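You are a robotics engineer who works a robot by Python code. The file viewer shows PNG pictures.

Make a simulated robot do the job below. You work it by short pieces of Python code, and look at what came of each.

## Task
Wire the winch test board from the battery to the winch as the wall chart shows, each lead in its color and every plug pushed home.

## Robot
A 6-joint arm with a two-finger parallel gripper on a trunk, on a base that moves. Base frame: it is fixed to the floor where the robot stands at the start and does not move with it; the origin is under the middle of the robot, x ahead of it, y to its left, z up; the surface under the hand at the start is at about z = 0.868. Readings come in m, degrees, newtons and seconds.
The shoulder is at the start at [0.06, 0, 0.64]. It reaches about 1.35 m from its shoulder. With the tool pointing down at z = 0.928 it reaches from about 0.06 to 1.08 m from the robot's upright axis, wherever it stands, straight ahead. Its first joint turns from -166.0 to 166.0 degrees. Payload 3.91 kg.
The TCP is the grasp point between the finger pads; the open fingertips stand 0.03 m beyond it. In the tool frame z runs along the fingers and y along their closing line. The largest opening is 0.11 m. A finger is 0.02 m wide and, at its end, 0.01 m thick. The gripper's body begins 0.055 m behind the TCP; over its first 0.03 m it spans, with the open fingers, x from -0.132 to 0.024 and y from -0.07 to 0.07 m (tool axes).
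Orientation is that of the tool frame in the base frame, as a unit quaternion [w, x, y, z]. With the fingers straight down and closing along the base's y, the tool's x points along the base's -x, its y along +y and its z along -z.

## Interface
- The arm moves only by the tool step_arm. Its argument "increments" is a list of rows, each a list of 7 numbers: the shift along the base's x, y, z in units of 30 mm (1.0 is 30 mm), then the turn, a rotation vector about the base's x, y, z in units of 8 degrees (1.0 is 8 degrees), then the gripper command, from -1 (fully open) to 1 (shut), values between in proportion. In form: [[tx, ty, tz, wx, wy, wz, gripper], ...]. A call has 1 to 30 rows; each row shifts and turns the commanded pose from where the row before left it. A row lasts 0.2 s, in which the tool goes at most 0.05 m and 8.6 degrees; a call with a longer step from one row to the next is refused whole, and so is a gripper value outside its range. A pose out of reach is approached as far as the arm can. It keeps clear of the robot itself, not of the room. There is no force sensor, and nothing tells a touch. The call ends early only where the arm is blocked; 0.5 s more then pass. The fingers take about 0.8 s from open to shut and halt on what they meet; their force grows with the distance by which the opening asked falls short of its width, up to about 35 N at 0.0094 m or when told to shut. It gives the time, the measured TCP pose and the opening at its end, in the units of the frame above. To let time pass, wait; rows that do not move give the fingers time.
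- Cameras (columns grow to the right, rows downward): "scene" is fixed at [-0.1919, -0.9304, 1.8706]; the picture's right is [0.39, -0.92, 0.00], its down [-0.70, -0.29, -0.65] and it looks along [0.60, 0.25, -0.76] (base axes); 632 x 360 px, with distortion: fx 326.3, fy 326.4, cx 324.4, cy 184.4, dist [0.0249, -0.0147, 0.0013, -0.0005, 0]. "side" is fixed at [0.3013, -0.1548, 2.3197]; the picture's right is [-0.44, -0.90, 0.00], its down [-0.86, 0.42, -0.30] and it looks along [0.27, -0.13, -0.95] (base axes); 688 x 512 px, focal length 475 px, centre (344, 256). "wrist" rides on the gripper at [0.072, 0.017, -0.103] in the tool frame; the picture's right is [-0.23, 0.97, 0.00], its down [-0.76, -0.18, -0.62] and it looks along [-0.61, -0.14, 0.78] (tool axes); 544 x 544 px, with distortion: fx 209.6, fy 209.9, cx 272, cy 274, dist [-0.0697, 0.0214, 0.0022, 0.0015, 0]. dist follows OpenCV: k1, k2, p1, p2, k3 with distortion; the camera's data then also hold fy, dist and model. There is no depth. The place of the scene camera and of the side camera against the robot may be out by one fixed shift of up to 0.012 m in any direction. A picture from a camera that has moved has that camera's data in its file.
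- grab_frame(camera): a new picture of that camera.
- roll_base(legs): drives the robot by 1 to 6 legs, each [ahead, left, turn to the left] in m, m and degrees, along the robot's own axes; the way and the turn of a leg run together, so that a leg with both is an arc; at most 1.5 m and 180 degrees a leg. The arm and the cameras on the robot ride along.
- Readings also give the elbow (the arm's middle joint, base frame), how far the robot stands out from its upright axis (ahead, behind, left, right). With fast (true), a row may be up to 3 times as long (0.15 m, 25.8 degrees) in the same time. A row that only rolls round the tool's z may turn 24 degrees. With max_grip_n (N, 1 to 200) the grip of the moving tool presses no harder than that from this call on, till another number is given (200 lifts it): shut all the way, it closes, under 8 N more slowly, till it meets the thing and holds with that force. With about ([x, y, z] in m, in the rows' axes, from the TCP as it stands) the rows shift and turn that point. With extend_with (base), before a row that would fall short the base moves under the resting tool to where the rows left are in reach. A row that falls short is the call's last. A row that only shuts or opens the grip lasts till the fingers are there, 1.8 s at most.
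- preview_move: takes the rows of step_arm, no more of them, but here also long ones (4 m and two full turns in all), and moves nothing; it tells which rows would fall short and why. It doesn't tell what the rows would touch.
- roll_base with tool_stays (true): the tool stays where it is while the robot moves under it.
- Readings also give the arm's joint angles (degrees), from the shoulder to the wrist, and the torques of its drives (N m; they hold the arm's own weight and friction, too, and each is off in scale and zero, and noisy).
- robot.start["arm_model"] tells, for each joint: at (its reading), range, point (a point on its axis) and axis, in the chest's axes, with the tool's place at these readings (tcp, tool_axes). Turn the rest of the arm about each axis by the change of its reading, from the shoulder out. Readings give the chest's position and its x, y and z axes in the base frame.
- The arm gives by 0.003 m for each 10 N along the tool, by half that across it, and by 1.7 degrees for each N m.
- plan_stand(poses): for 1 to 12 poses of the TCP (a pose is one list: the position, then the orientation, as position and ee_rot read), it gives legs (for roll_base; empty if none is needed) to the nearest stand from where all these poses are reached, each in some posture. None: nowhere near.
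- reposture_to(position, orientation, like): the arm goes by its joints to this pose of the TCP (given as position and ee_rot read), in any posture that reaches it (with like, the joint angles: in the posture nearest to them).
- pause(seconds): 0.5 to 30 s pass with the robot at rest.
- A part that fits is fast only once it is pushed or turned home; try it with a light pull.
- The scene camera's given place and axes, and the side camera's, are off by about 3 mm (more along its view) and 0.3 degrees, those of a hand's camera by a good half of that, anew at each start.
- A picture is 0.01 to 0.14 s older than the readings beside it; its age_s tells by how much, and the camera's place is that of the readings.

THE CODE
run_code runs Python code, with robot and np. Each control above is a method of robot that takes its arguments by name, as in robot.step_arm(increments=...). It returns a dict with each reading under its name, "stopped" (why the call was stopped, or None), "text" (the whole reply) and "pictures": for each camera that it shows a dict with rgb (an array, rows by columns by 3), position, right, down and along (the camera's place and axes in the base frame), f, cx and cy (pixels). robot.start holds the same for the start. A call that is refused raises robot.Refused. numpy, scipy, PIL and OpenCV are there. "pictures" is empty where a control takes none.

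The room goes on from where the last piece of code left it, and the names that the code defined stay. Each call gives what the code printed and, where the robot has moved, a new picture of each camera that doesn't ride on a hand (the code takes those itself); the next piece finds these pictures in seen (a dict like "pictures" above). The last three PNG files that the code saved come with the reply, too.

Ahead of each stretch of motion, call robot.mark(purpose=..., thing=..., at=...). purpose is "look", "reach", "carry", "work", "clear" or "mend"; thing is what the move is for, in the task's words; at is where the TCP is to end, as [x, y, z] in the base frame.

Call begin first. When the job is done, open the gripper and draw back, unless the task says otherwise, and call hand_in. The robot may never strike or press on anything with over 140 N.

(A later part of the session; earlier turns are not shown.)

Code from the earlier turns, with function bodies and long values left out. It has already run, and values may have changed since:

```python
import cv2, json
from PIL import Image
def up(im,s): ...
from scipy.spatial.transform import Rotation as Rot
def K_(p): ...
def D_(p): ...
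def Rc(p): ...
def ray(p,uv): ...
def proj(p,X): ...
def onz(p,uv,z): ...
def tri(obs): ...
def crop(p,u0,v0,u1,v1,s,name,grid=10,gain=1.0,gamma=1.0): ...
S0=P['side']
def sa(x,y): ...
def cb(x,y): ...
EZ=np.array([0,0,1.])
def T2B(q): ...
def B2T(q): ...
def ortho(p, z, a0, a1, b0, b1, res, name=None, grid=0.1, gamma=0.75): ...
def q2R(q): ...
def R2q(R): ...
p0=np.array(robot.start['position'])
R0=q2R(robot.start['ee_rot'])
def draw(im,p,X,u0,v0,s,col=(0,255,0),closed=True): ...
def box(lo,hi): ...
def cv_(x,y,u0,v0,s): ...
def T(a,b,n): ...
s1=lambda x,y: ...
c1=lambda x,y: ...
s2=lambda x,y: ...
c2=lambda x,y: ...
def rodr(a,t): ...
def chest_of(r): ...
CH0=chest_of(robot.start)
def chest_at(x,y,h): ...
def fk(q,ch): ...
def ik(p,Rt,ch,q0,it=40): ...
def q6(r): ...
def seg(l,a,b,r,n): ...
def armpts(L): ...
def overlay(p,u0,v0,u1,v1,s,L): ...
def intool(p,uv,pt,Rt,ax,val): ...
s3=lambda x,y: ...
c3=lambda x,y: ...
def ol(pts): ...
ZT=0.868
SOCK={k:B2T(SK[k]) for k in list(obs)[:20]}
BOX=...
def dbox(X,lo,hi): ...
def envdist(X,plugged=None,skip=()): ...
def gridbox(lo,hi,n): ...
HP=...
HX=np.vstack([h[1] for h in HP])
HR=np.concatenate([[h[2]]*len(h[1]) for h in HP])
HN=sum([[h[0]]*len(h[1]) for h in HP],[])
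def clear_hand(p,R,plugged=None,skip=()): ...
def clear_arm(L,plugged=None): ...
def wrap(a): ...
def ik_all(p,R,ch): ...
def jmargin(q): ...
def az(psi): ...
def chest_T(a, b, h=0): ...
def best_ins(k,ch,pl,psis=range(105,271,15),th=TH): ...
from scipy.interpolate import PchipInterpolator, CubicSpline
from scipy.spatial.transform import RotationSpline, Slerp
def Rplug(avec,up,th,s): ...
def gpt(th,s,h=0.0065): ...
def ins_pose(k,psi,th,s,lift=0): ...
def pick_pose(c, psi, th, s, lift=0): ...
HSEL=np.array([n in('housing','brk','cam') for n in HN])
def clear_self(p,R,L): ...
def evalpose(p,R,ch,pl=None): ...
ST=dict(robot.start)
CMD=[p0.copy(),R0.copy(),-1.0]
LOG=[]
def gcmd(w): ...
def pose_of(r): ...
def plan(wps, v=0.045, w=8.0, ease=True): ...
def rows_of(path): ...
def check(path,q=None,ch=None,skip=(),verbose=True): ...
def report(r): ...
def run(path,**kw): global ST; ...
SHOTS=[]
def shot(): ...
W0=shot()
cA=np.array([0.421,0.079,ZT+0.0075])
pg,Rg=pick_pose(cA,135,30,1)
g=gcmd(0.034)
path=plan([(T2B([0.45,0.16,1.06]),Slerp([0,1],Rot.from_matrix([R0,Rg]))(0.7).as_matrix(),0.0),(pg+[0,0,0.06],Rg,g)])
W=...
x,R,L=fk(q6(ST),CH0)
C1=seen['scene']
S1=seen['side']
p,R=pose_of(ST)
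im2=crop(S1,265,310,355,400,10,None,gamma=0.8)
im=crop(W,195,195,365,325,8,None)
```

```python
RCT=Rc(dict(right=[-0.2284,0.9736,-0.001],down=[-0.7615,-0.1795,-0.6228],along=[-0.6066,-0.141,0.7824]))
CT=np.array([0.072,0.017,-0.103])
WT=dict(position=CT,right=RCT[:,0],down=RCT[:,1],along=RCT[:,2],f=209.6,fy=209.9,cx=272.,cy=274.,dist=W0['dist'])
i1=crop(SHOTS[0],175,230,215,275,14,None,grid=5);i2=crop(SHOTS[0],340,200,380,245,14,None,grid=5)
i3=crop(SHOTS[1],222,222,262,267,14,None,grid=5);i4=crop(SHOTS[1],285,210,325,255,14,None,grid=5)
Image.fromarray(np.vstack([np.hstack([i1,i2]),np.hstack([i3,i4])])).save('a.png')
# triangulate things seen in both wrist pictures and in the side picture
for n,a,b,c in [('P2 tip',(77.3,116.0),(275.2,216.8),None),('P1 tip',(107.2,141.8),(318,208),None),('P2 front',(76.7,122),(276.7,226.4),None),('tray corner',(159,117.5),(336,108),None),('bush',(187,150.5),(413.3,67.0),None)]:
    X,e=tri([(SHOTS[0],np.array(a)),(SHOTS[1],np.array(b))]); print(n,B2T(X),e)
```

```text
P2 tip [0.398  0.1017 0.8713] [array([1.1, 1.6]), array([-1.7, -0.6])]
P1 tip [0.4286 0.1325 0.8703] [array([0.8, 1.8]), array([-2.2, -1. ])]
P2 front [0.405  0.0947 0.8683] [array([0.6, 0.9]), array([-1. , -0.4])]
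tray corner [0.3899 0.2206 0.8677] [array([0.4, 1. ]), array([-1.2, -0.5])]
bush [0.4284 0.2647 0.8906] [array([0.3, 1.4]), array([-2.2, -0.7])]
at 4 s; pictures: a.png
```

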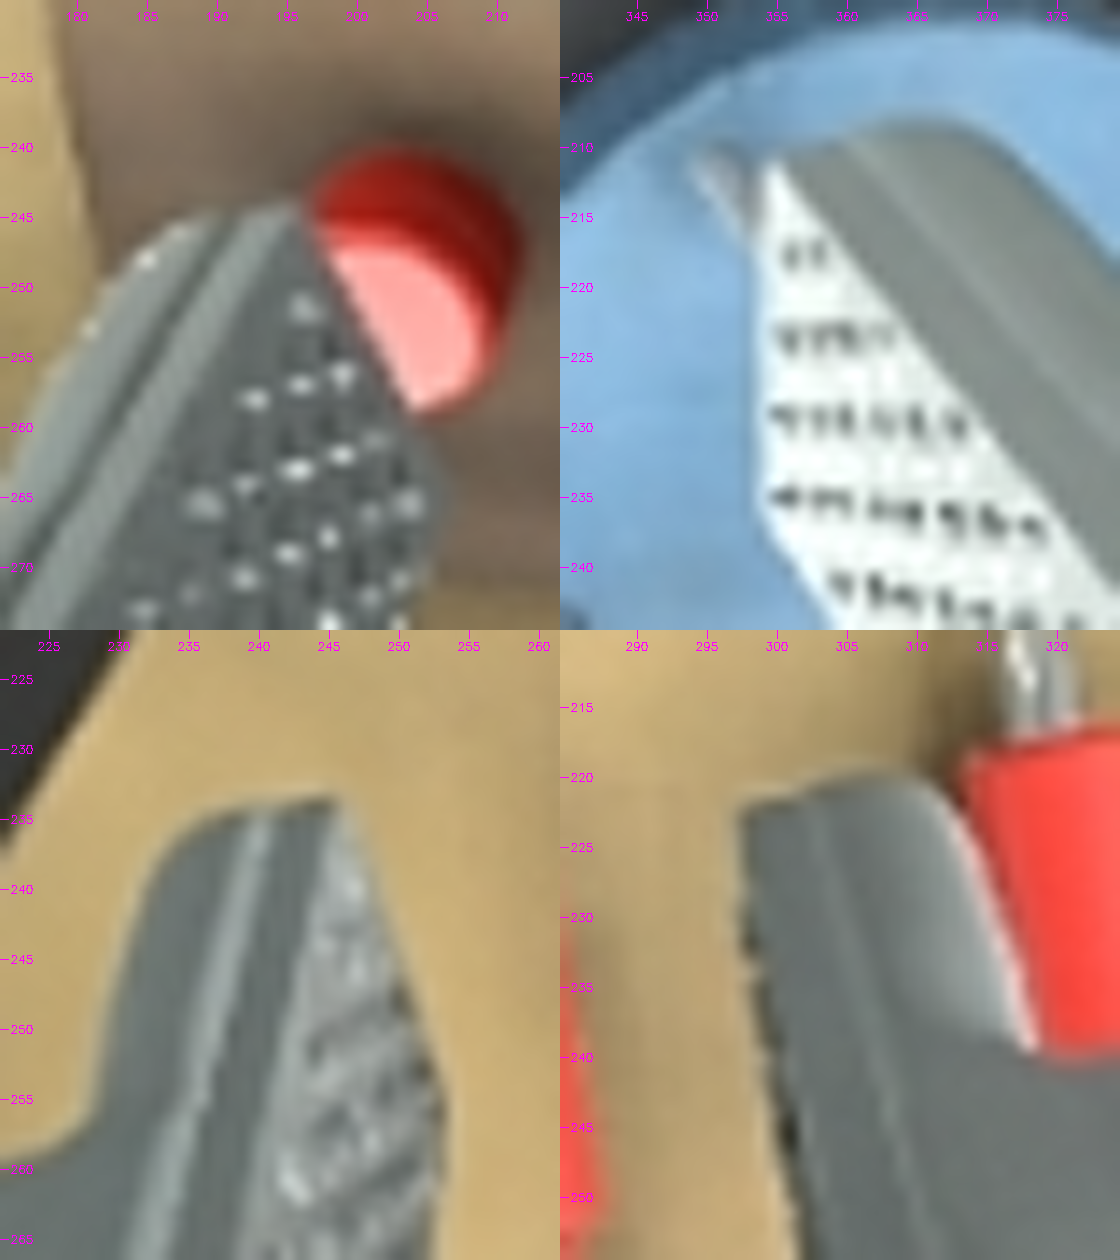

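```python
from scipy.optimize import least_squares
FO=[(1,-1,.11,(196.2,243.6)),(1,1,.11,(354.3,210.6)),(1,-1,.0341,(246.0,233.1)),(1,1,.0341,(297.0,222.0)),(-1,-1,.11,(207,264)),(-1,1,.11,(353.3,236.5)),(-1,-1,.0341,(253.5,256))]
def camT(x):
    R=Rot.from_rotvec(x[3:6]).as_matrix()@RCT
    return dict(WT,position=CT+x[:3],right=R[:,0],down=R[:,1],along=R[:,2])
def res(x):
    c=camT(x); e=[]
    for sx,sy,w,uv in FO: e+=list((proj(c,[sx*x[7],sy*(w/2+x[6]),0.03])-uv)/0.3)
    return np.r_[e,x[:3]/0.004,x[3:6]/np.radians(0.2),x[6]/0.003,(x[7]-0.01)/0.002]
s=least_squares(res,np.r_[np.zeros(7),0.01]); print(s.x[:3],np.degrees(s.x[3:6]),s.x[6:],np.round(s.fun,1))
print(np.sqrt(np.diag(np.linalg.inv(s.jac.T@s.jac))))
```

```text
[ 0.0005 -0.0018  0.0009] [ 0.1274 -0.0308 -0.3121] [0.001  0.0097] [ 0.5  0.1 -1.3  0.3 -0.6 -0.9 -0.1  0.4  0.2  2.2  1.5 -0.4 -0.1 -1.7  0.1 -0.4  0.2  0.6 -0.2 -1.6  0.3 -0.1]
[0.0006 0.0005 0.0006 0.0029 0.0034 0.002  0.0002 0.0001]
at 4 s; pictures: none, as the robot has not moved
```

```python
from scipy.ndimage import map_coordinates, gaussian_filter
XC=s.x[:6].copy()
def camTool(): return camT(XC)
def camAt(W,pose=None):
    p,R=W['cmd'] if pose is None else pose; c=camTool(); Rw=R@Rc(c)
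    return dict(W,position=p+R@c['position'],right=Rw[:,0],down=Rw[:,1],along=Rw[:,2])
PR,PLn,PINR,PINL=0.006,0.026,0.0025,0.010
def outline(cam,F,a,r=None,l=None):
    # F: centre of the front face, a: unit axis toward the pin; returns 3D points on the silhouette
    r=r or PR;l=l or PLn
    v=cam['position']-(F-a*l/2); vp=v-a*(v@a); d=np.linalg.norm(vp); e1=vp/d; e2=np.cross(a,e1)
    ph=np.arccos(min(r/d,1)); pts=[];tan=[];kind=[]
    for sg in(-1,1):
        for t in np.linspace(0.1,0.9,9):
            pts.append(F-a*l*t+r*(np.cos(ph)*e1+sg*np.sin(ph)*e2));tan.append(a);kind.append(0)
    for kd,c,n in((1,F,a),(2,F-a*l,-a)):
        far=(cam['position']-c)@n>0
        for sg in(-1,1):
            for t in (40,48,56,64):
                an=np.radians(180-t if far else t)*sg
                pts.append(c+r*(np.cos(an)*e1+np.sin(an)*e2));tan.append(-np.sin(an)*e1+np.cos(an)*e2);kind.append(kd)
    return np.array(pts),np.array(tan),np.array(kind)
def edges(img,uv,n,rng):
    t=np.arange(-rng,rng+1e-6,0.125); xy=uv[:,None]+n[:,None]*t[None,:,None]
    def smp(xy): return np.stack([map_coordinates(img[...,c],[xy[...,1],xy[...,0]],order=3,prefilter=False,mode='nearest') for c in range(3)],-1)
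    g=np.linalg.norm(smp(xy+0.5*n[:,None])-smp(xy-0.5*n[:,None]),axis=2)
    i=np.argmax(g*np.exp(-0.5*(t/(1.2*rng))**2),1)
    for it in range(8):
        i=np.clip(i,1,len(t)-2); k=np.arange(len(i)); i=i+(g[k,i+1]>g[k,i]).astype(int)-(g[k,i-1]>g[k,i]).astype(int)
    ok=(i>0)&(i<len(t)-1); i=np.clip(i,0,len(t)-1)
    return t[i],g[np.arange(len(i)),i]*ok
from scipy.ndimage import spline_filter
def prep(cam):
    im=cam['rgb'].astype(float); return np.stack([spline_filter(im[...,c],3) for c in range(3)],-1)
def fit_outline(cam,model,x0,sig,use=None,rngs=(3,2,1.5,1.2)):
    img=prep(cam);x=np.array(x0,float);x0=x.copy();sig=np.array(sig,float)
    for rng in rngs:
        P_,Tn,kd=outline(cam,*model(x)); uv=proj(cam,P_); tt=proj(cam,P_+Tn*1e-4)-uv; tt/=np.linalg.norm(tt,axis=1)[:,None]; n=np.c_[-tt[:,1],tt[:,0]]
        d,g=edges(img,uv,n,rng); tg=uv+n*d[:,None]; w=np.clip(g/25,0,1)
        if use is not None: w=w*use(P_,kd,uv)
        f=lambda y:np.r_[w*((proj(cam,outline(cam,*model(y))[0])-tg)*n).sum(1)/0.25,(y-x0)/sig]
        s_=least_squares(f,x,loss='soft_l1',x_scale=sig);x=s_.x
    return x,tg[w>0.2],np.sqrt(np.mean((s_.fun[:len(w)][w>0.2]*0.25)**2))
def dirT(psi,pit=0): return az(psi)*np.cos(np.radians(pit))+EZ*np.sin(np.radians(pit))
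def drawplug(im,cam,u0,v0,sc,F,a,r=None,l=None,col=(0,255,0)):
    r=r or PR;l=l or PLn
    e1=np.cross(a,[0.3,0.5,0.8]);e1/=np.linalg.norm(e1);e2=np.cross(a,e1);an=np.linspace(0,2*np.pi,40);ring=np.outer(np.cos(an),e1)+np.outer(np.sin(an),e2)
    uv=(proj(cam,np.vstack([F+r*ring,F-a*l+r*ring]))-[u0,v0]+0.5)*sc
    cv2.polylines(im,[cv2.convexHull(np.round(uv).astype(np.int32))],True,col,1,cv2.LINE_AA)
    draw(im,cam,np.array([F,F+a*PINL]),u0,v0,sc,col)
def showfit(cam,F,a,r=None,l=None,tg=None,half=45,sc=7,gamma=0.9):
    c=proj(cam,F-a*0.008);u0,v0=max(int(c[0])-half,0),max(int(c[1])-half,0)
    im=crop(cam,u0,v0,u0+2*half,v0+2*half,sc,None,gamma=gamma); drawplug(im,cam,u0,v0,sc,F,a,r,l)
    if tg is not None:
        for t in tg: cv2.circle(im,tuple(int(round(v)) for v in (t-[u0,v0]+0.5)*sc),1,(0,0,255),-1)
    return im
# rebase my commanded pose on the mean of the readings so far
off=np.array([0.0,0.002,0.002]); CMD[0]=CMD[0]+off
for W in SHOTS: W['cmd']=(W['cmd'][0]+off,W['cmd'][1])
cam=camAt(SHOTS[1]); F0=onz(cam,np.array([276.7,226.4]),ZT+0.006)
model=lambda x:(np.array([x[0],x[1],ZT+0.006]),dirT(x[2]),x[3],x[4])
x,tg,rms=fit_outline(cam,model,[F0[0],F0[1],135,0.006,0.026],[0.003,0.003,5,0.001,0.003]); print(B2T(model(x)[0]),x[2:],rms, 'range',np.linalg.norm(cam['position']-model(x)[0]))
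Image.fromarray(showfit(cam,*model(x),tg=tg)).save('a.png')
```

```text
[0.4072 0.0929 0.874 ] [135.4811   0.006    0.0261] 0.431403575952954 range 0.21389240614830252
at 4 s; pictures: a.png
```

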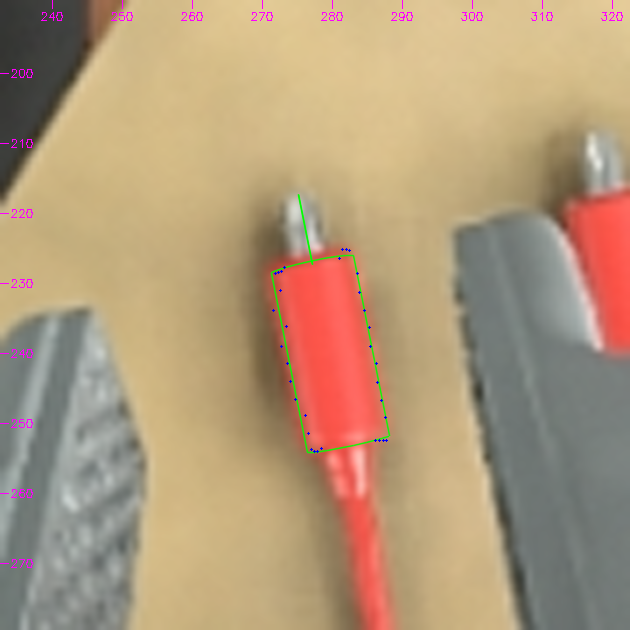

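```python
F,a=model(x)[:2]
GB=0.018
def grasp_pose(F,a,th,s,h=0.006):
    R=Rplug(a,EZ,th,s); return F-a*GB-R@gpt(th,s,h),R
pg,Rg=grasp_pose(F,a,30,1)
path=plan([(pg+[0,0,0.012],Rg,gcmd(0.03))],v=0.03); 
path+=[(pg+[0,0,0.004],Rg,gcmd(0.03)),(pg,Rg,gcmd(0.03))]
check(path)
tq0=np.array(ST['joint torques'])
run(path); print(tq0,ST['joint torques'])
W=shot(); cam=camAt(W)
print('cam data - cmd',B2T(W['position']-cam['position']))
x2,tg,rms=fit_outline(cam,model,x,[0.003,0.003,5,0.001,0.003]); print(B2T(model(x2)[0]),x2[2:],rms, 'range',np.linalg.norm(cam['position']-model(x2)[0]))
Image.fromarray(showfit(cam,*model(x2),tg=tg,half=60)).save('a.png')
Image.fromarray(up(W['rgb'],2)).save('b.png')
```

```text
n=4 hand 18 housing/table@3 arm 107 wrist/card@3 self 37 jm 19 dq 3 min|j6| 92 q [ 21. -13. 124.  20.  92.  39.]
t=4.8 TCP(bench) [0.4256 0.0722 0.8964] err mm [-1.4 -1.1 -2.6] deg [ 0.06 -0.07  0.23] open 0.0298 q [ 21.3 -12.9 123.9  19.6  92.   38.4] stopped None
[ -0.65 -12.55  -0.3  -13.64   0.39   0.41  -0.01] [-0.21, -14.22, -1.07, -13.26, 0.29, 0.32, -0.07]
cam data - cmd [ 0.0003 -0.0006 -0.001 ]
[0.4076 0.094  0.874 ] [135.1747   0.0065   0.0263] 0.2978227946595984 range 0.15124224024296404
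at 5 s; pictures: scene, side, a.png, b.png
```

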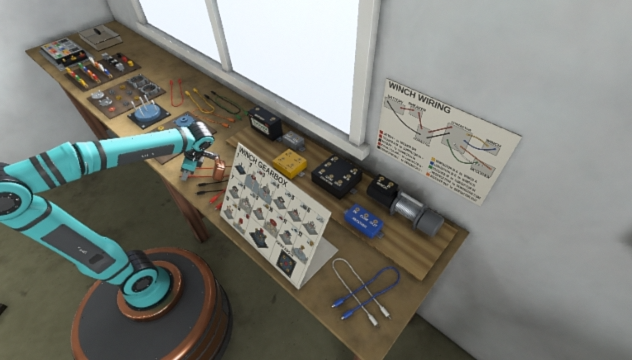

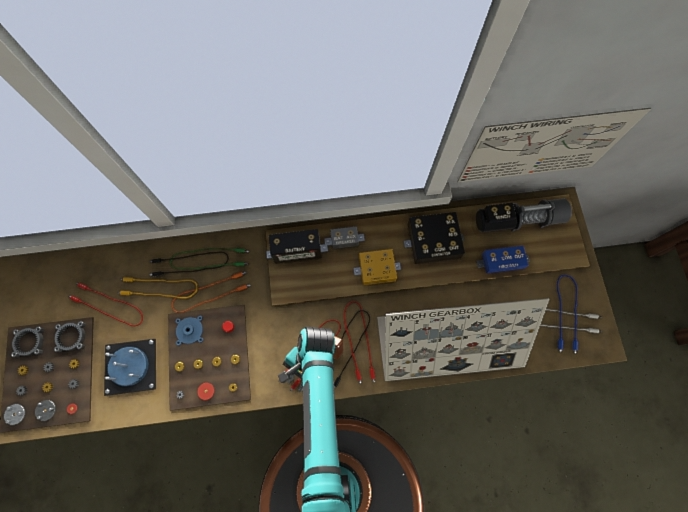

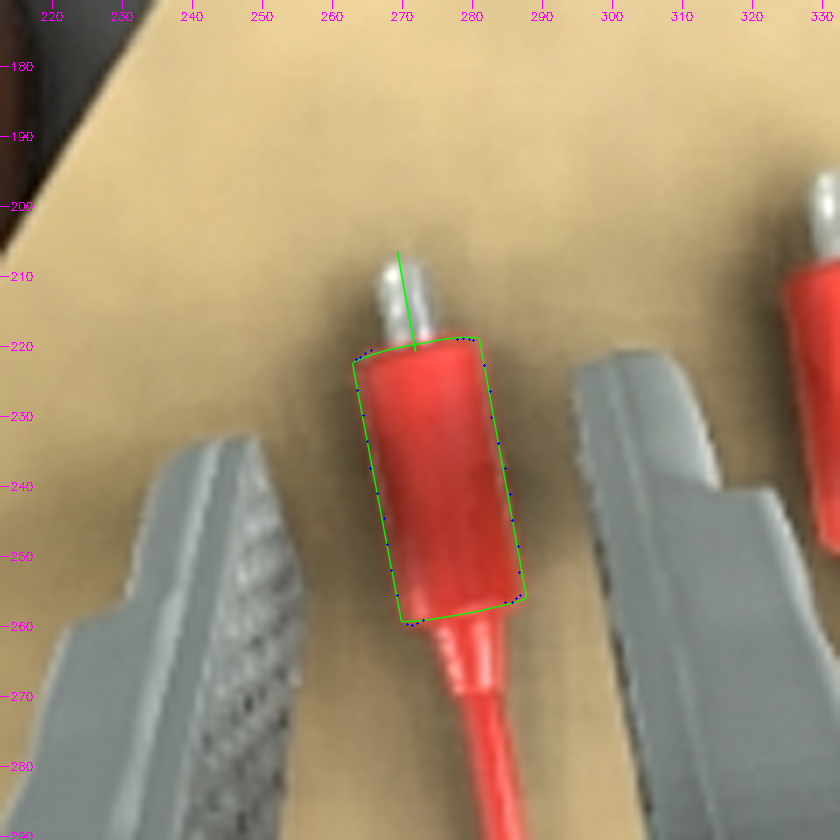

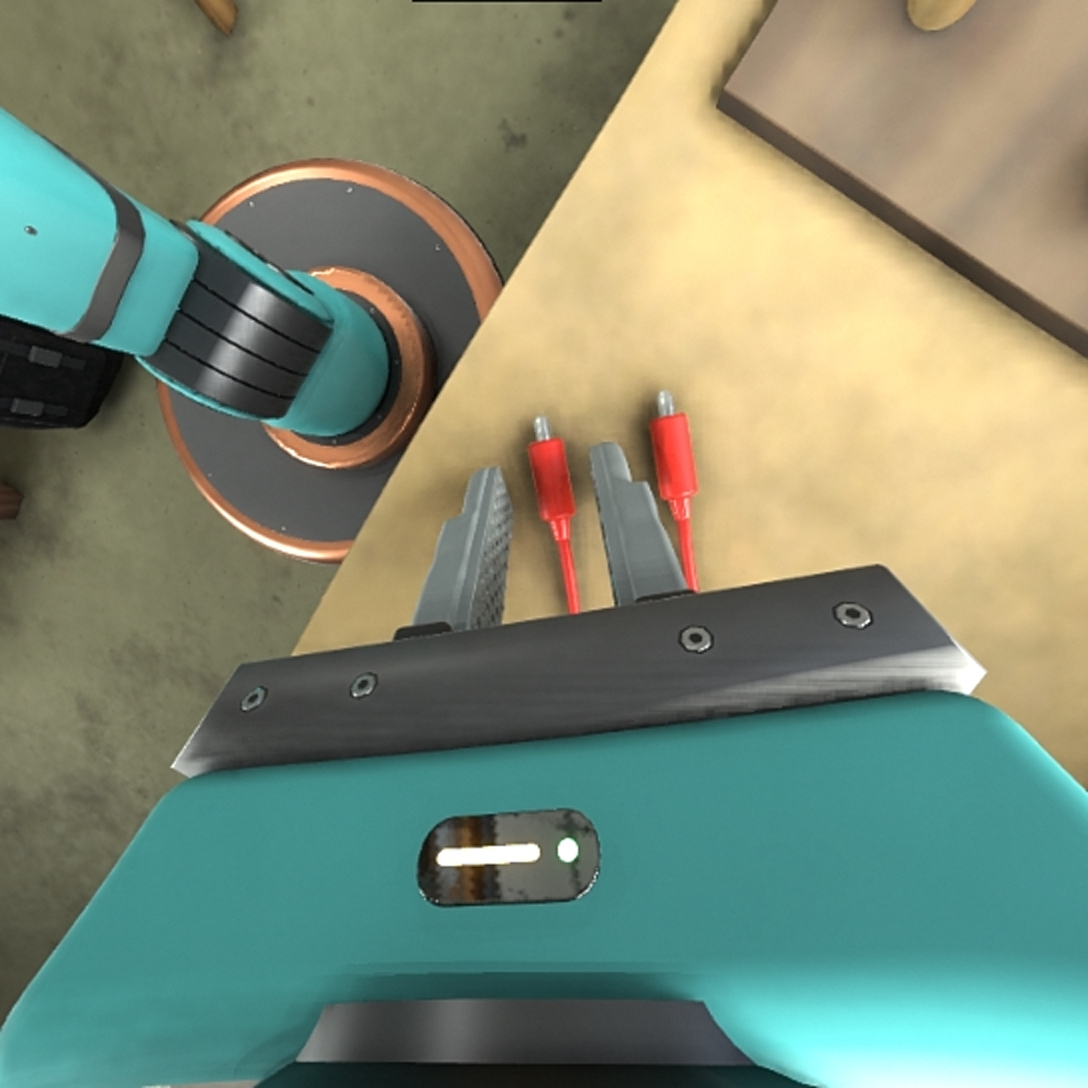

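```python
def handmask(W):
    m=np.ones((544,544),np.uint8); cv2.fillPoly(m,[np.array([[0,510],[84,380],[118,328],[440,278],[497,333],[544,400],[544,544],[0,544]])],0)
    c=camTool()
    for sy in(-1,1):
        X=gridbox([-.012,W['open']/2-0.001,-.06],[.012,W['open']/2+0.02,.032],(2,2,2))*[1,sy,1]
        cv2.fillConvexPoly(m,cv2.convexHull(np.round(proj(c,X)).astype(np.int32)),0)
    return cv2.erode(m,np.ones((5,5),np.uint8))
def samp(im,uv): return map_coordinates(im,[uv[:,1],uv[:,0]],order=1,mode='nearest')
A_,B_=camAt(SHOTS[1]),camAt(SHOTS[2])
def hp(W,s1,s2):
    g=np.log(W['rgb'].astype(float).mean(2)+5); return gaussian_filter(g,s1)-gaussian_filter(g,s2)
aa,bb=np.meshgrid(np.arange(0.368,0.55,0.001),np.arange(0.0,0.205,0.001))
X=T2B(np.c_[aa.ravel(),bb.ravel(),np.full(aa.size,ZT)])
def woodmask(W):
    im=W['rgb'].astype(float); ok=(im[...,1]>0.72*im[...,0])&(im[...,2]<0.75*im[...,0])&(im[...,0]>150)
    return cv2.erode((ok&(handmask(W)>0)).astype(np.uint8),np.ones((15,15),np.uint8)).astype(float)
ok=(samp(woodmask(A_),proj(A_,X))>0.99)&(samp(woodmask(B_),proj(B_,X))>0.99); X=X[ok]; print(ok.sum())
ha,hb=hp(A_,1.2,4),hp(B_,1.7,5.7)
def res(y):
    Y=X+[0,0,y[0]]; return samp(ha,proj(A_,Y))-y[3]*samp(hb,proj(B_,Y+[y[1],y[2],0]))
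for z0 in(-0.004,0,0.004):
    s_=least_squares(res,[z0,0,0,1],x_scale=[1e-3,1e-3,1e-3,.1],diff_step=None); print(s_.x,s_.cost,np.corrcoef(samp(ha,proj(A_,X)),samp(ha,proj(A_,X))-s_.fun)[0,1])
for n,a,b in [('P2 tip',(275.2,216.8),(269.6,207.6)),('P1 tip',(318,208),(332,195)),('tray corner',(336,108),(358.8,47))]:
    Xp,e=tri([(A_,np.array(a)),(B_,np.array(b))]); print(n,B2T(Xp),e)
print(A_['position']-B_['position'],SHOTS[1]['position']-SHOTS[2]['position'],SHOTS[1]['tcp']-SHOTS[2]['tcp'])
for l in LOG: print(fk(q6(l[2]),CH0)[0]-l[0],l[2]['chest position'])
```

```text
14104
[-0.001   0.0019  0.0007  0.976 ] 0.05064433613753238 0.9317238713609076
[-0.001   0.0019  0.0007  0.976 ] 0.05064433600956616 0.9317238942235097
[-0.001   0.0019  0.0007  0.9759] 0.05064423855888417 0.9317210438711112
P2 tip [0.3967 0.1015 0.8507] [array([ 0.3, -0.2]), array([-0.4,  0.3])]
P1 tip [0.4309 0.1277 0.8872] [array([0.6, 0.7]), array([-0.9, -1. ])]
tray corner [0.3913 0.2153 0.8715] [array([0.3, 0.1]), array([-0.5, -0.1])]
[0.0007 0.0001 0.063 ] [0.0009 0.0024 0.0671] [0.0021 0.0013 0.0656]
[-0.0034  0.0041  0.0038] [0.0617, 0.0003, 0.6396]
[-0.0046  0.0017 -0.0015] [0.0618, 0.0003, 0.6396]
at 5 s; pictures: none, as the robot has not moved
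```

```python
def planeshift(WA,WB,zp=None,X=None):
    # camera shift between two close pictures, from the bench texture
    zp=ZT if zp is None else zp
    A_,B_=camAt(WA),camAt(WB)
    vv,uu=np.nonzero(woodmask(WA)*woodmask(WB)); uv=np.c_[uu,vv][::3].astype(float); X=onz(A_,uv,zp); X=X[np.linalg.norm(X-A_['position'],axis=1)<0.35]
    ha,hb=hp(A_,1.5,5),hp(B_,1.5,5); va=samp(ha,proj(A_,X))
    f=lambda y:va-y[3]*samp(hb,proj(dict(B_,position=B_['position']+y[:3]),X))
    s_=least_squares(f,[0,0,0,1],x_scale=[1e-3,1e-3,1e-3,.1],loss='soft_l1',f_scale=0.003)
    return B2T(B_['position']+s_.x[:3]-A_['position'])*1e3,len(X),np.corrcoef(va,va-s_.fun)[0,1]
run([(CMD[0]+[0,0,-0.002],CMD[1],gcmd(0.024))]); print(ST['joint torques'])
W=shot(); print(planeshift(SHOTS[2],W)); print('cam data - cmd',B2T(W['position']-camAt(W)['position']))
```

```text
t=5.4 TCP(bench) [0.4252 0.0722 0.8945] err mm [-1.8 -1.2 -2.5] deg [0.06 0.04 0.15] open 0.024 q [ 21.4 -12.8 124.   19.6  91.9  38.3] stopped None
[0.65, -14.35, -0.19, -12.88, 0.3, 0.3, -0.11]
(array([ 0.2847, -0.6384, -1.6513]), 17276, np.float64(0.9516954001925912))
cam data - cmd [-0.0008 -0.0008 -0.0012]
at 5 s; pictures: scene, side
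```

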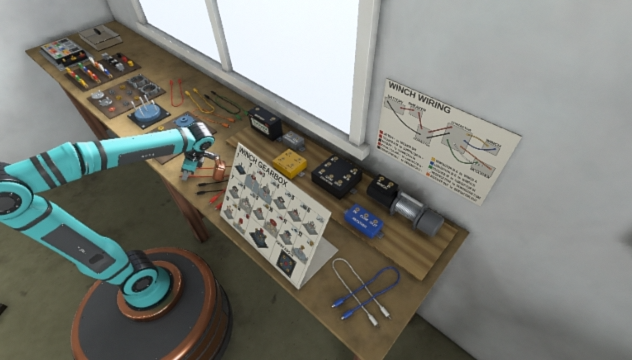

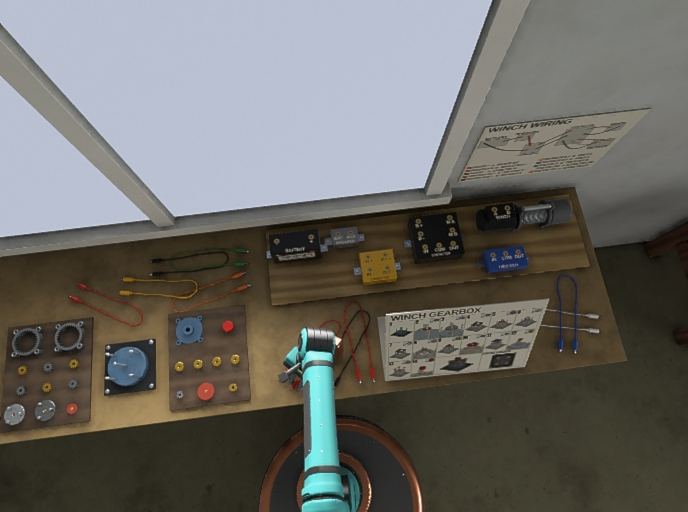

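```python
def sampc(im,uv): return np.stack([samp(im[...,c],uv) for c in range(3)],-1)
Ssm=np.mean([S0['rgb'].astype(float)],0)
def register(W,region,zside,blur,excl=None):
    A_=camAt(W); aa,bb=np.meshgrid(np.arange(*region[0],0.001),np.arange(*region[1],0.001)); X=T2B(np.c_[aa.ravel(),bb.ravel(),np.full(aa.size,zside)])
    ref=np.log(sampc(Ssm,proj(S0,X))+8).reshape(*aa.shape,3); hm=handmask(W).astype(float)
    uv=proj(A_,X); m=((samp(hm,uv)>0.99)&(uv.min(1)>4)&(uv.max(1)<540)).reshape(aa.shape)
    if excl is not None: m&=~excl(aa,bb)
    m=cv2.erode(m.astype(np.uint8),np.ones((21,21),np.uint8),borderValue=0)>0
    def bp(im,s): return np.stack([gaussian_filter(im[...,c],s)-gaussian_filter(im[...,c],7) for c in range(3)],-1)
    ref=bp(ref,1.0)[m]; wi=W['rgb'].astype(float)
    def f(y):
        cam=dict(A_,position=A_['position']+T2B(y[:3])); Y=(X-cam['position'])@rodr([0,0,1],y[3]).T+cam['position']
        return (bp(np.log(sampc(wi,proj(cam,Y))+8).reshape(*aa.shape,3),blur)[m]*y[4]-ref).ravel()
    s_=least_squares(f,[0,0,0,0,1],x_scale=[1e-3,1e-3,1e-3,.01,.1],loss='soft_l1',f_scale=0.03,diff_step=None)
    return s_.x,np.corrcoef(ref.ravel(),ref.ravel()+s_.fun)[0,1],m.sum()
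ex=lambda a,b:(a<0.368)|((b>0.24)&(b<0.29)&(a>0.4))
for W,reg in[(SHOTS[0],((0.35,0.66),(-0.06,0.36))),(SHOTS[1],((0.35,0.58),(0.03,0.33))),(SHOTS[2],((0.35,0.58),(0.03,0.30))),(SHOTS[3],((0.35,0.58),(0.03,0.30)))]:
    y,c,n=register(W,reg,0.870,2.0,ex); print(y,c,n,'camera above plane',camAt(W)['position'][2]+y[2]-0.870,'cmd cam z',camAt(W)['position'][2],'data z',W['position'][2])
im=crop(seen['scene'],165,140,225,190,16,'a.png',gamma=0.8)
```

```text
[-0.0015  0.0053  0.0081  0.0037  0.6655] 0.4955336810694341 82039 camera above plane 0.37974968573288226 cmd cam z 1.2416091823255364 data z 1.2416
[ 0.0089  0.0006 -0.0001 -0.0037 -0.1833] 0.3613346771042632 22620 camera above plane 0.21659027395526198 cmd cam z 1.08667235161102 data z 1.0898
[ 0.0044  0.0158  0.0029 -0.0002 -0.1124] 0.33482109211264327 17627 camera above plane 0.15653872147745507 cmd cam z 1.02367235161102 data z 1.0227
[ 0.0052  0.0147  0.0035 -0.0029 -0.1287] 0.3599274709167048 17560 camera above plane 0.1552002552689874 cmd cam z 1.02167235161102 data z 1.0205
at 5 s; pictures: a.png
```

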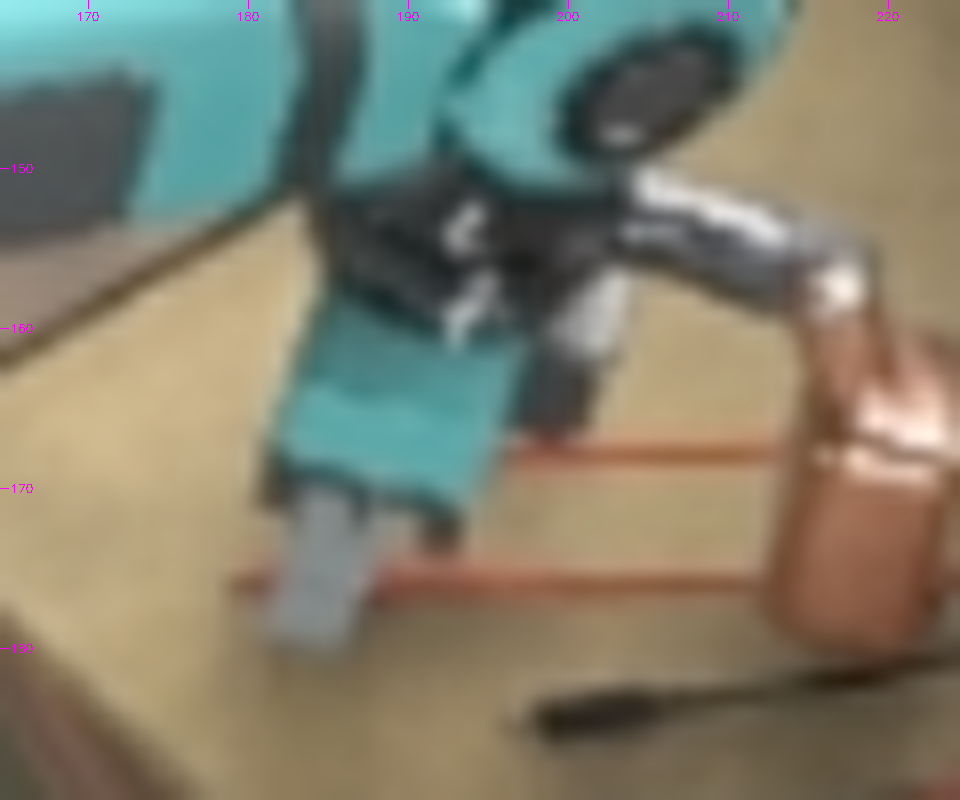

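```python
run([(CMD[0]+[0,0,-0.003],CMD[1],gcmd(0.021))]); print(ST['joint torques'])
W=shot(); print(planeshift(SHOTS[3],W,ZT-0.004)); print('cam data - cmd',B2T(W['position']-camAt(W)['position']))
crop(W,215,190,335,290,8,'a.png')
```

```text
t=6.1 TCP(bench) [0.4265 0.073  0.894 ] err mm [-0.4 -0.4  0. ] deg [0.06 0.04 0.15] open 0.0209 q [ 21.3 -12.7 124.1  19.6  91.7  38.4] stopped None
[0.73, -14.37, -0.11, -12.86, 0.43, 0.28, -0.11]
(array([ 0.3288,  0.7775, -1.9414]), 17616, np.float64(0.9566125250418117))
cam data - cmd [0.0011 0.0007 0.    ]
at 6 s; pictures: scene, side, a.png
```

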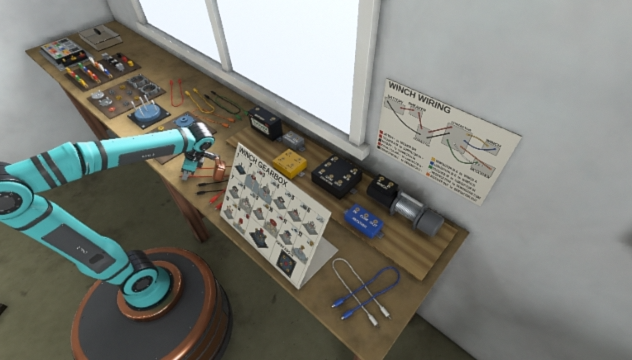

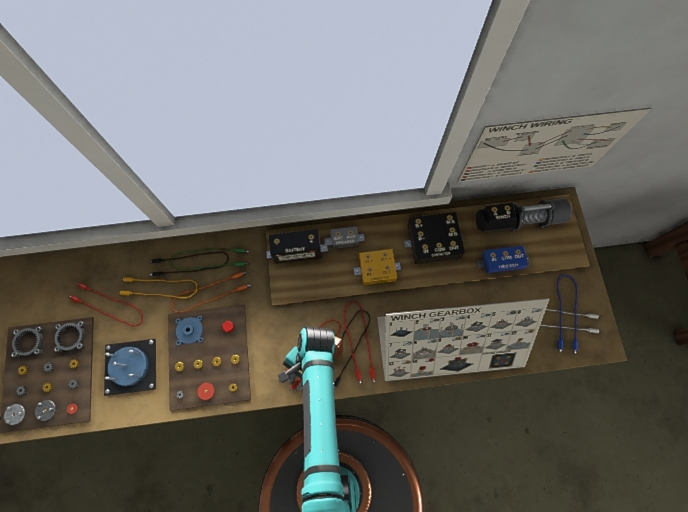

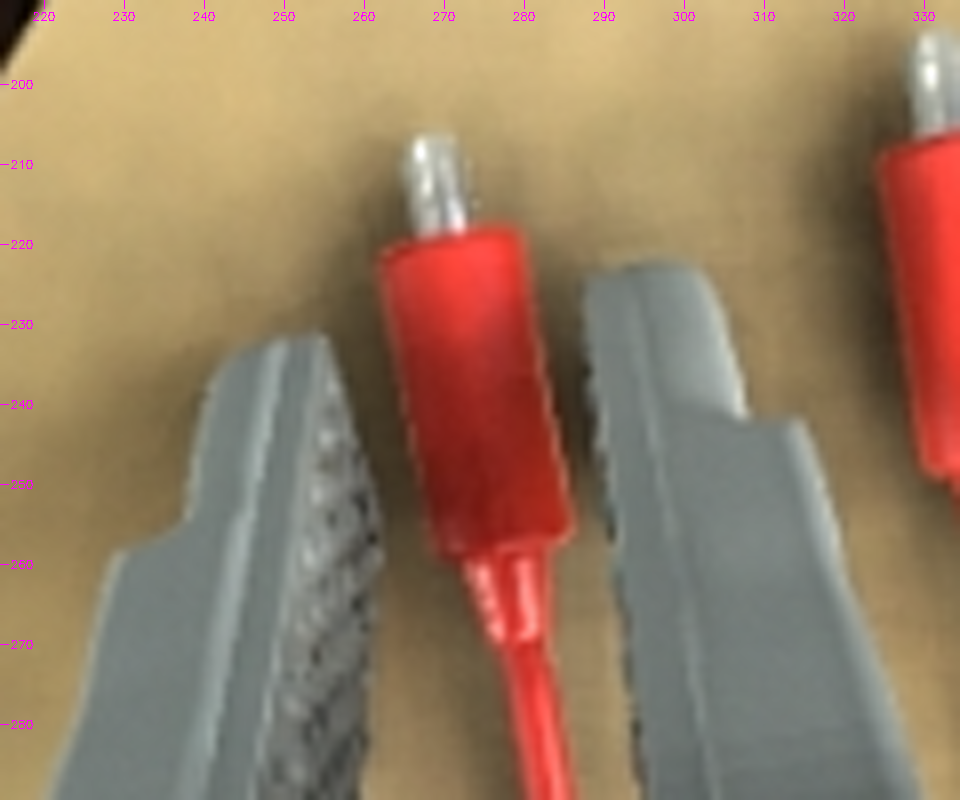

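```python
i1=crop(SHOTS[4],345,25,405,85,12,None,grid=5);i2=crop(SHOTS[4],484,120,544,180,12,None,grid=5)
Image.fromarray(np.hstack([i1,i2])).save('a.png')
```

```text
at 6 s; pictures: a.png
```

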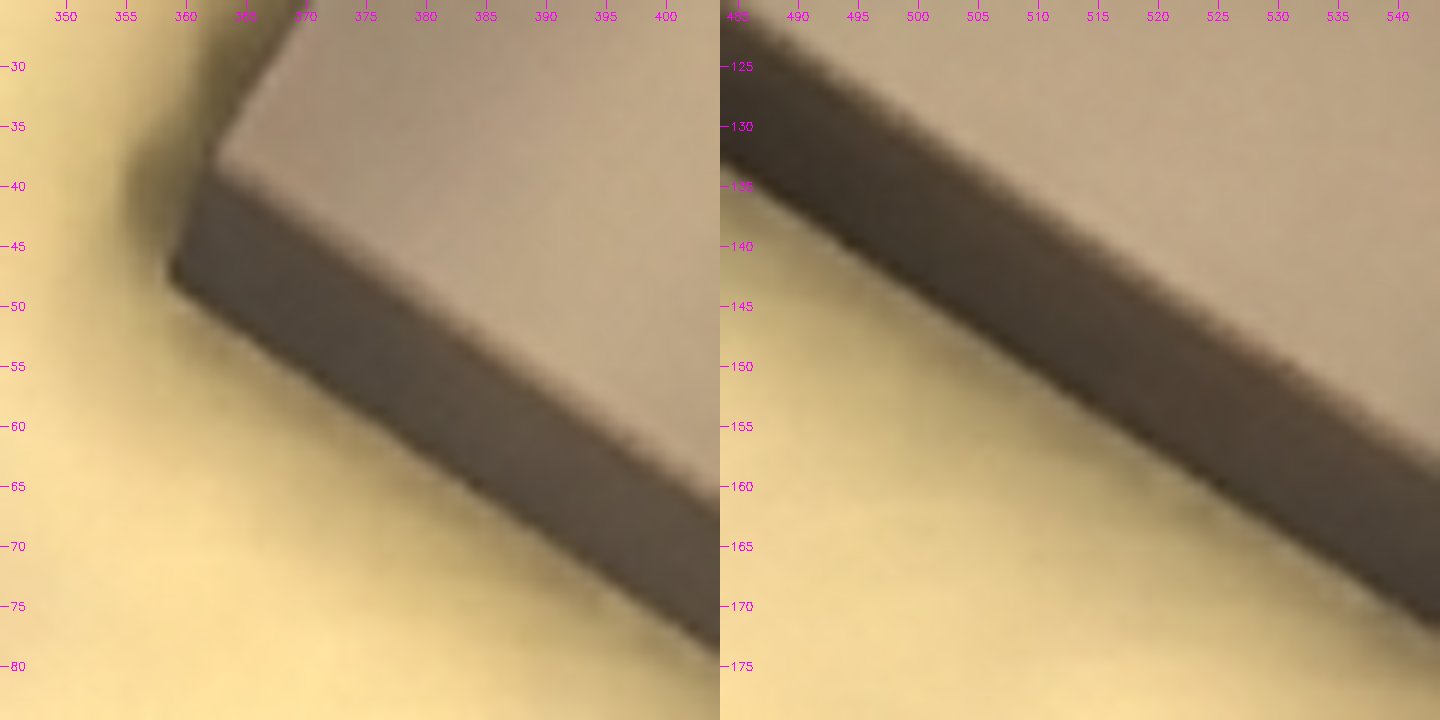

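```python
cam=camAt(SHOTS[4])
for zt in (0.860,0.862,0.864):
    Xb=onz(cam,np.array([358.3,47.6]),zt)
    hs=np.linspace(0,0.015,151); e=[np.linalg.norm(proj(cam,Xb+[0,0,h])-[362.3,38.3]) for h in hs]
    model=lambda x:(np.array([x[0],x[1],zt+x[3]]),dirT(x[2]),x[3],x[4])
    x3,tg,rms=fit_outline(cam,model,x2,[0.003,0.003,5,0.001,0.003])
    print(zt,'tray corner',B2T(Xb),'thick',hs[np.argmin(e)],min(e),'plug',B2T(model(x3)[0]),x3[2:],rms)
# the same corner and plugs in the overhead picture
crop(S0,238,365,308,410,16,'a.png',grid=5)
```

```text
0.86 tray corner [0.3899 0.2202 0.86  ] thick 0.006299999999999999 0.8865998607772578 plug [0.4061 0.0939 0.8667] [135.0702   0.0067   0.027 ] 0.3167339921806663
0.862 tray corner [0.3904 0.2186 0.862 ] thick 0.006299999999999999 0.8851209315427064 plug [0.4064 0.0939 0.8686] [135.0656   0.0066   0.0267] 0.3168605907564501
0.864 tray corner [0.3909 0.217  0.864 ] thick 0.0062 0.8835478400191318 plug [0.4067 0.0939 0.8706] [135.0745   0.0066   0.0263] 0.3189920726171813
at 6 s; pictures: a.png
```

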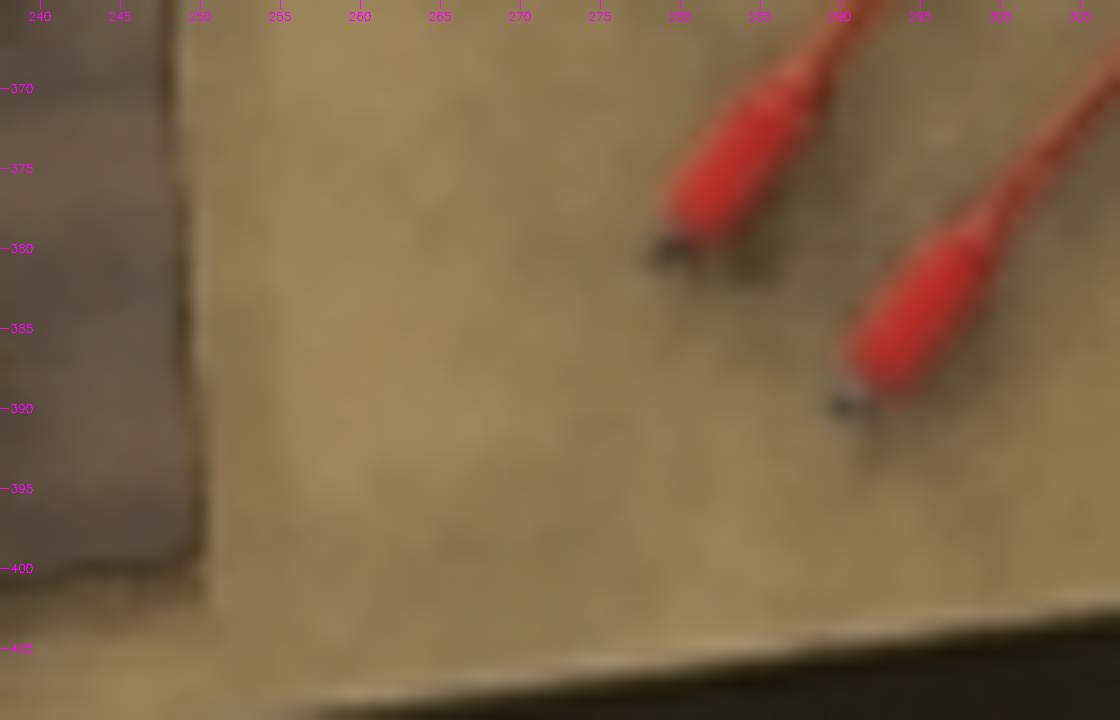

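```python
ZT=0.862; PR=0.0065; PLn=0.0265
BOX['table'][1][2]=ZT
HP[2]=('cam',np.array([[.078,.018,-.111],[.05,.012,-.125]]),0.017)
HX=np.vstack([h[1] for h in HP]);HR=np.concatenate([[h[2]]*len(h[1]) for h in HP]);HN=sum([[h[0]]*len(h[1]) for h in HP],[]);HSEL=np.array([n in('housing','brk','cam') for n in HN])
run([(CMD[0],CMD[1],1.0)]); print(ST['joint torques'])
W=shot(); print(planeshift(SHOTS[4],W))
def fit_inhand(W,th,s,h=0.0058,gb=None,free_l=False):
    # plug in the tool frame: slide along its axis, sideways, yaw, (range)
    cam=dict(camTool(),rgb=W['rgb']); t=np.radians(th)
    a0=np.array([s*np.cos(t),0,np.sin(t)]); dn=np.array([-s*np.sin(t),0,np.cos(t)]); ey=np.array([0,1.,0]); c0=gpt(th,s,h)
    def model(x):
        a=a0+x[2]*ey+x[4]*dn; a=a/np.linalg.norm(a); return c0+a0*x[0]+ey*x[1]+dn*x[3]+(a-a0)*x[0],a
    x,tg,rms=fit_outline(cam,model,[gb or GB,0,0,0,0],[0.005,0.001,0.05,0.004,0.002])
    return model(x),x,tg,rms,cam
(Ft,at),x,tg,rms,ct=fit_inhand(W,30,1); print(Ft,at,x,rms)
Image.fromarray(showfit(ct,Ft,at,tg=tg,sc=9)).save('a.png')
```

```text
t=6.8 TCP(bench) [0.4263 0.0725 0.8922] err mm [-0.7 -0.8 -1.8] deg [-0.02  0.06  0.27] open 0.0112 q [ 21.4 -12.7 124.1  19.6  91.8  38.3] stopped None
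[0.51, -13.6, -0.67, -12.77, 0.48, 0.22, 0.04]
(array([ 0.0727, -0.5414, -0.0081]), 18602, np.float64(0.9639210192416009))
[0.0117 0.0001 0.0384] [0.8621 0.0955 0.4977] [ 0.0197 -0.0018  0.096   0.0023  0.    ] 0.4551152850605499
at 7 s; pictures: scene, side, a.png
```

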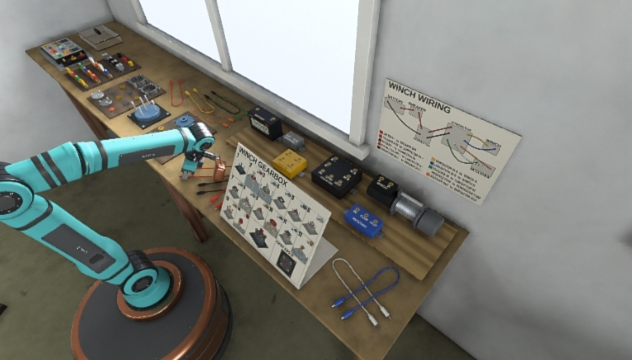

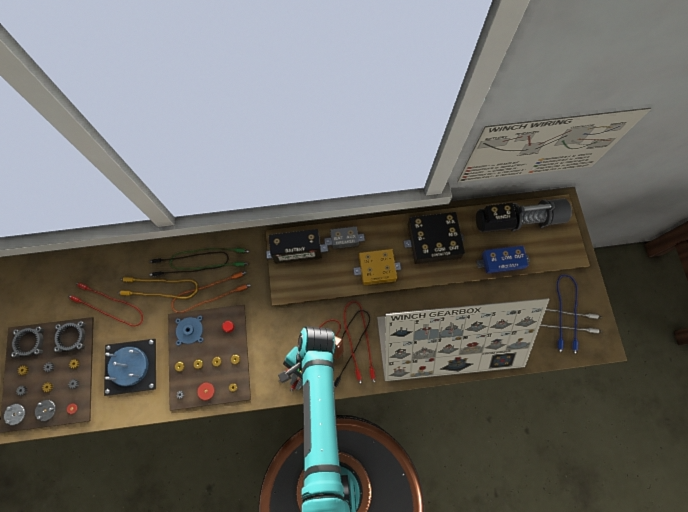

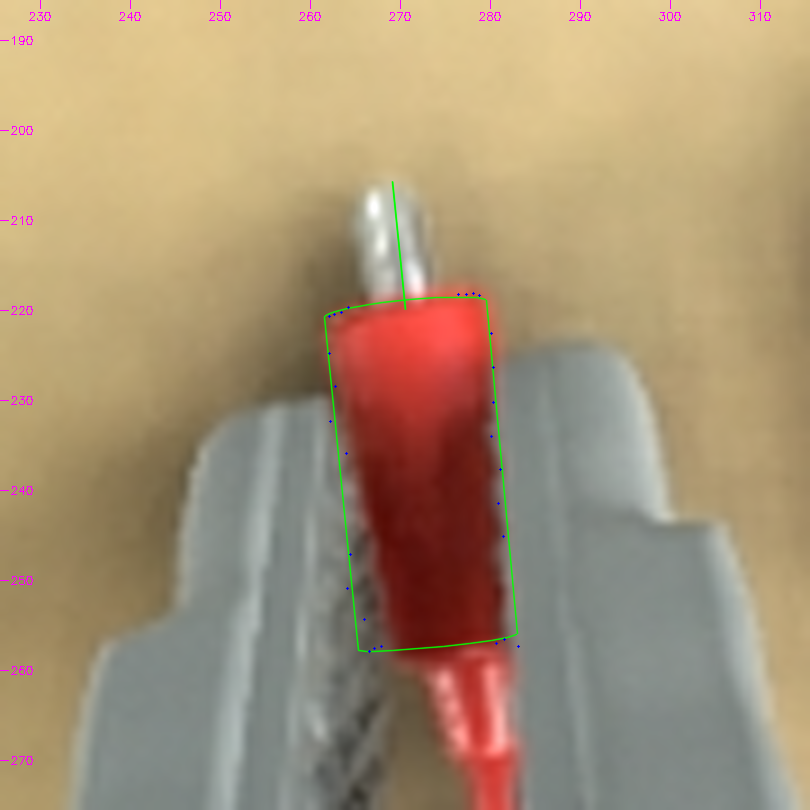

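```python
def fit_inhand(W,th,s,h=0.0058,gb=None,sr=0.0003,sp=0.002):
    cam=dict(camTool(),rgb=W['rgb']); t=np.radians(th)
    a0=np.array([s*np.cos(t),0,np.sin(t)]); dn=np.array([-s*np.sin(t),0,np.cos(t)]); ey=np.array([0,1.,0]); c0=gpt(th,s,h)
    def model(x):
        a=a0+x[2]*ey+x[4]*dn; a=a/np.linalg.norm(a); return c0+a*x[0]+ey*x[1]+dn*x[3],a
    use=lambda P_,kd,uv:np.array([(k>0) or (i%9==0) for i,k in enumerate(kd)],float)
    x,tg,rms=fit_outline(cam,model,[gb or GB,0,0,0,0],[0.005,0.0005,0.002,sr,sp],use=use)
    return model(x),x,tg,rms,cam
(Ft,at),x,tg,rms,ct=fit_inhand(W,30,1); print(Ft,at,x,rms, proj(ct,np.array([Ft+at*PINL,Ft-at*0.0335])))
print(fit_inhand(W,30,1,sr=0.01)[1])
HELD=dict(F=Ft,a=at,th=30,s=1)
def plug_pose(Fw,psi):
    # tool pose that puts the held plug's front face at Fw (base frame), pin straight down, hand leaning to psi
    a=HELD['a']; u=np.array([0,0,-1.]); u=u-a*(u@a); u/=np.linalg.norm(u)
    Bt=np.c_[a,u,np.cross(a,u)]; Bw=np.c_[-EZ,az(psi),np.cross(-EZ,az(psi))]; R=Bw@Bt.T
    return Fw-R@HELD['F'],R
def mixR(Ra,Rb,t): return Slerp([0,1],Rot.from_matrix([Ra,Rb]))(t).as_matrix()
ph,Rh=plug_pose(T2B(SOCK['bat+'])+[0,0,0.05],150)
pa,Ra=CMD[0],CMD[1]
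path=plan([(pa+[0,0,0.04],mixR(Ra,Rh,0.03),1.0),(T2B([0.58,0.06,1.04]),mixR(Ra,Rh,0.5),1.0),(ph+T2B([-0.04,0.015,0.03]),mixR(Ra,Rh,0.95),1.0),(ph,Rh,1.0)],v=0.035,w=7)
c=check(path)
robot.mark(purpose='carry',thing='first red lead, plug to battery +',at=[float(v) for v in ph-[0,0,0.05]])
run(path)
W=shot(); Image.fromarray(up(W['rgb'],2)).save('a.png')
crop(seen['scene'],150,70,330,200,7,'b.png',gamma=0.8)
crop(seen['side'],230,200,400,400,5,'c.png',gamma=0.8)
```

```text
[0.0125 0.0001 0.0363] [0.866  0.0006 0.5001] [0.0193 0.0001 0.0006 0.     0.0001] 0.23635224188921994 [[267.4823 205.7827]
 [279.1614 266.4442]]
[0.0193 0.     0.0006 0.0002 0.0001]
n=16 hand 41 housing/table@0 arm 111 wrist/card@0 self 27 jm 22 dq 9 min|j6| 38 q [ 12.   1. 102. -58.  38.  72.]
t=10.5 TCP(bench) [0.8098 0.0007 1.0515] err mm [ 0.7 -2.5  2.2] deg [0.16 0.18 0.15] open 0.0112 q [ 12.2   0.9 101.7 -56.7  38.   70.7] stopped None
at 11 s; pictures: scene, side, a.png, b.png, c.png
```

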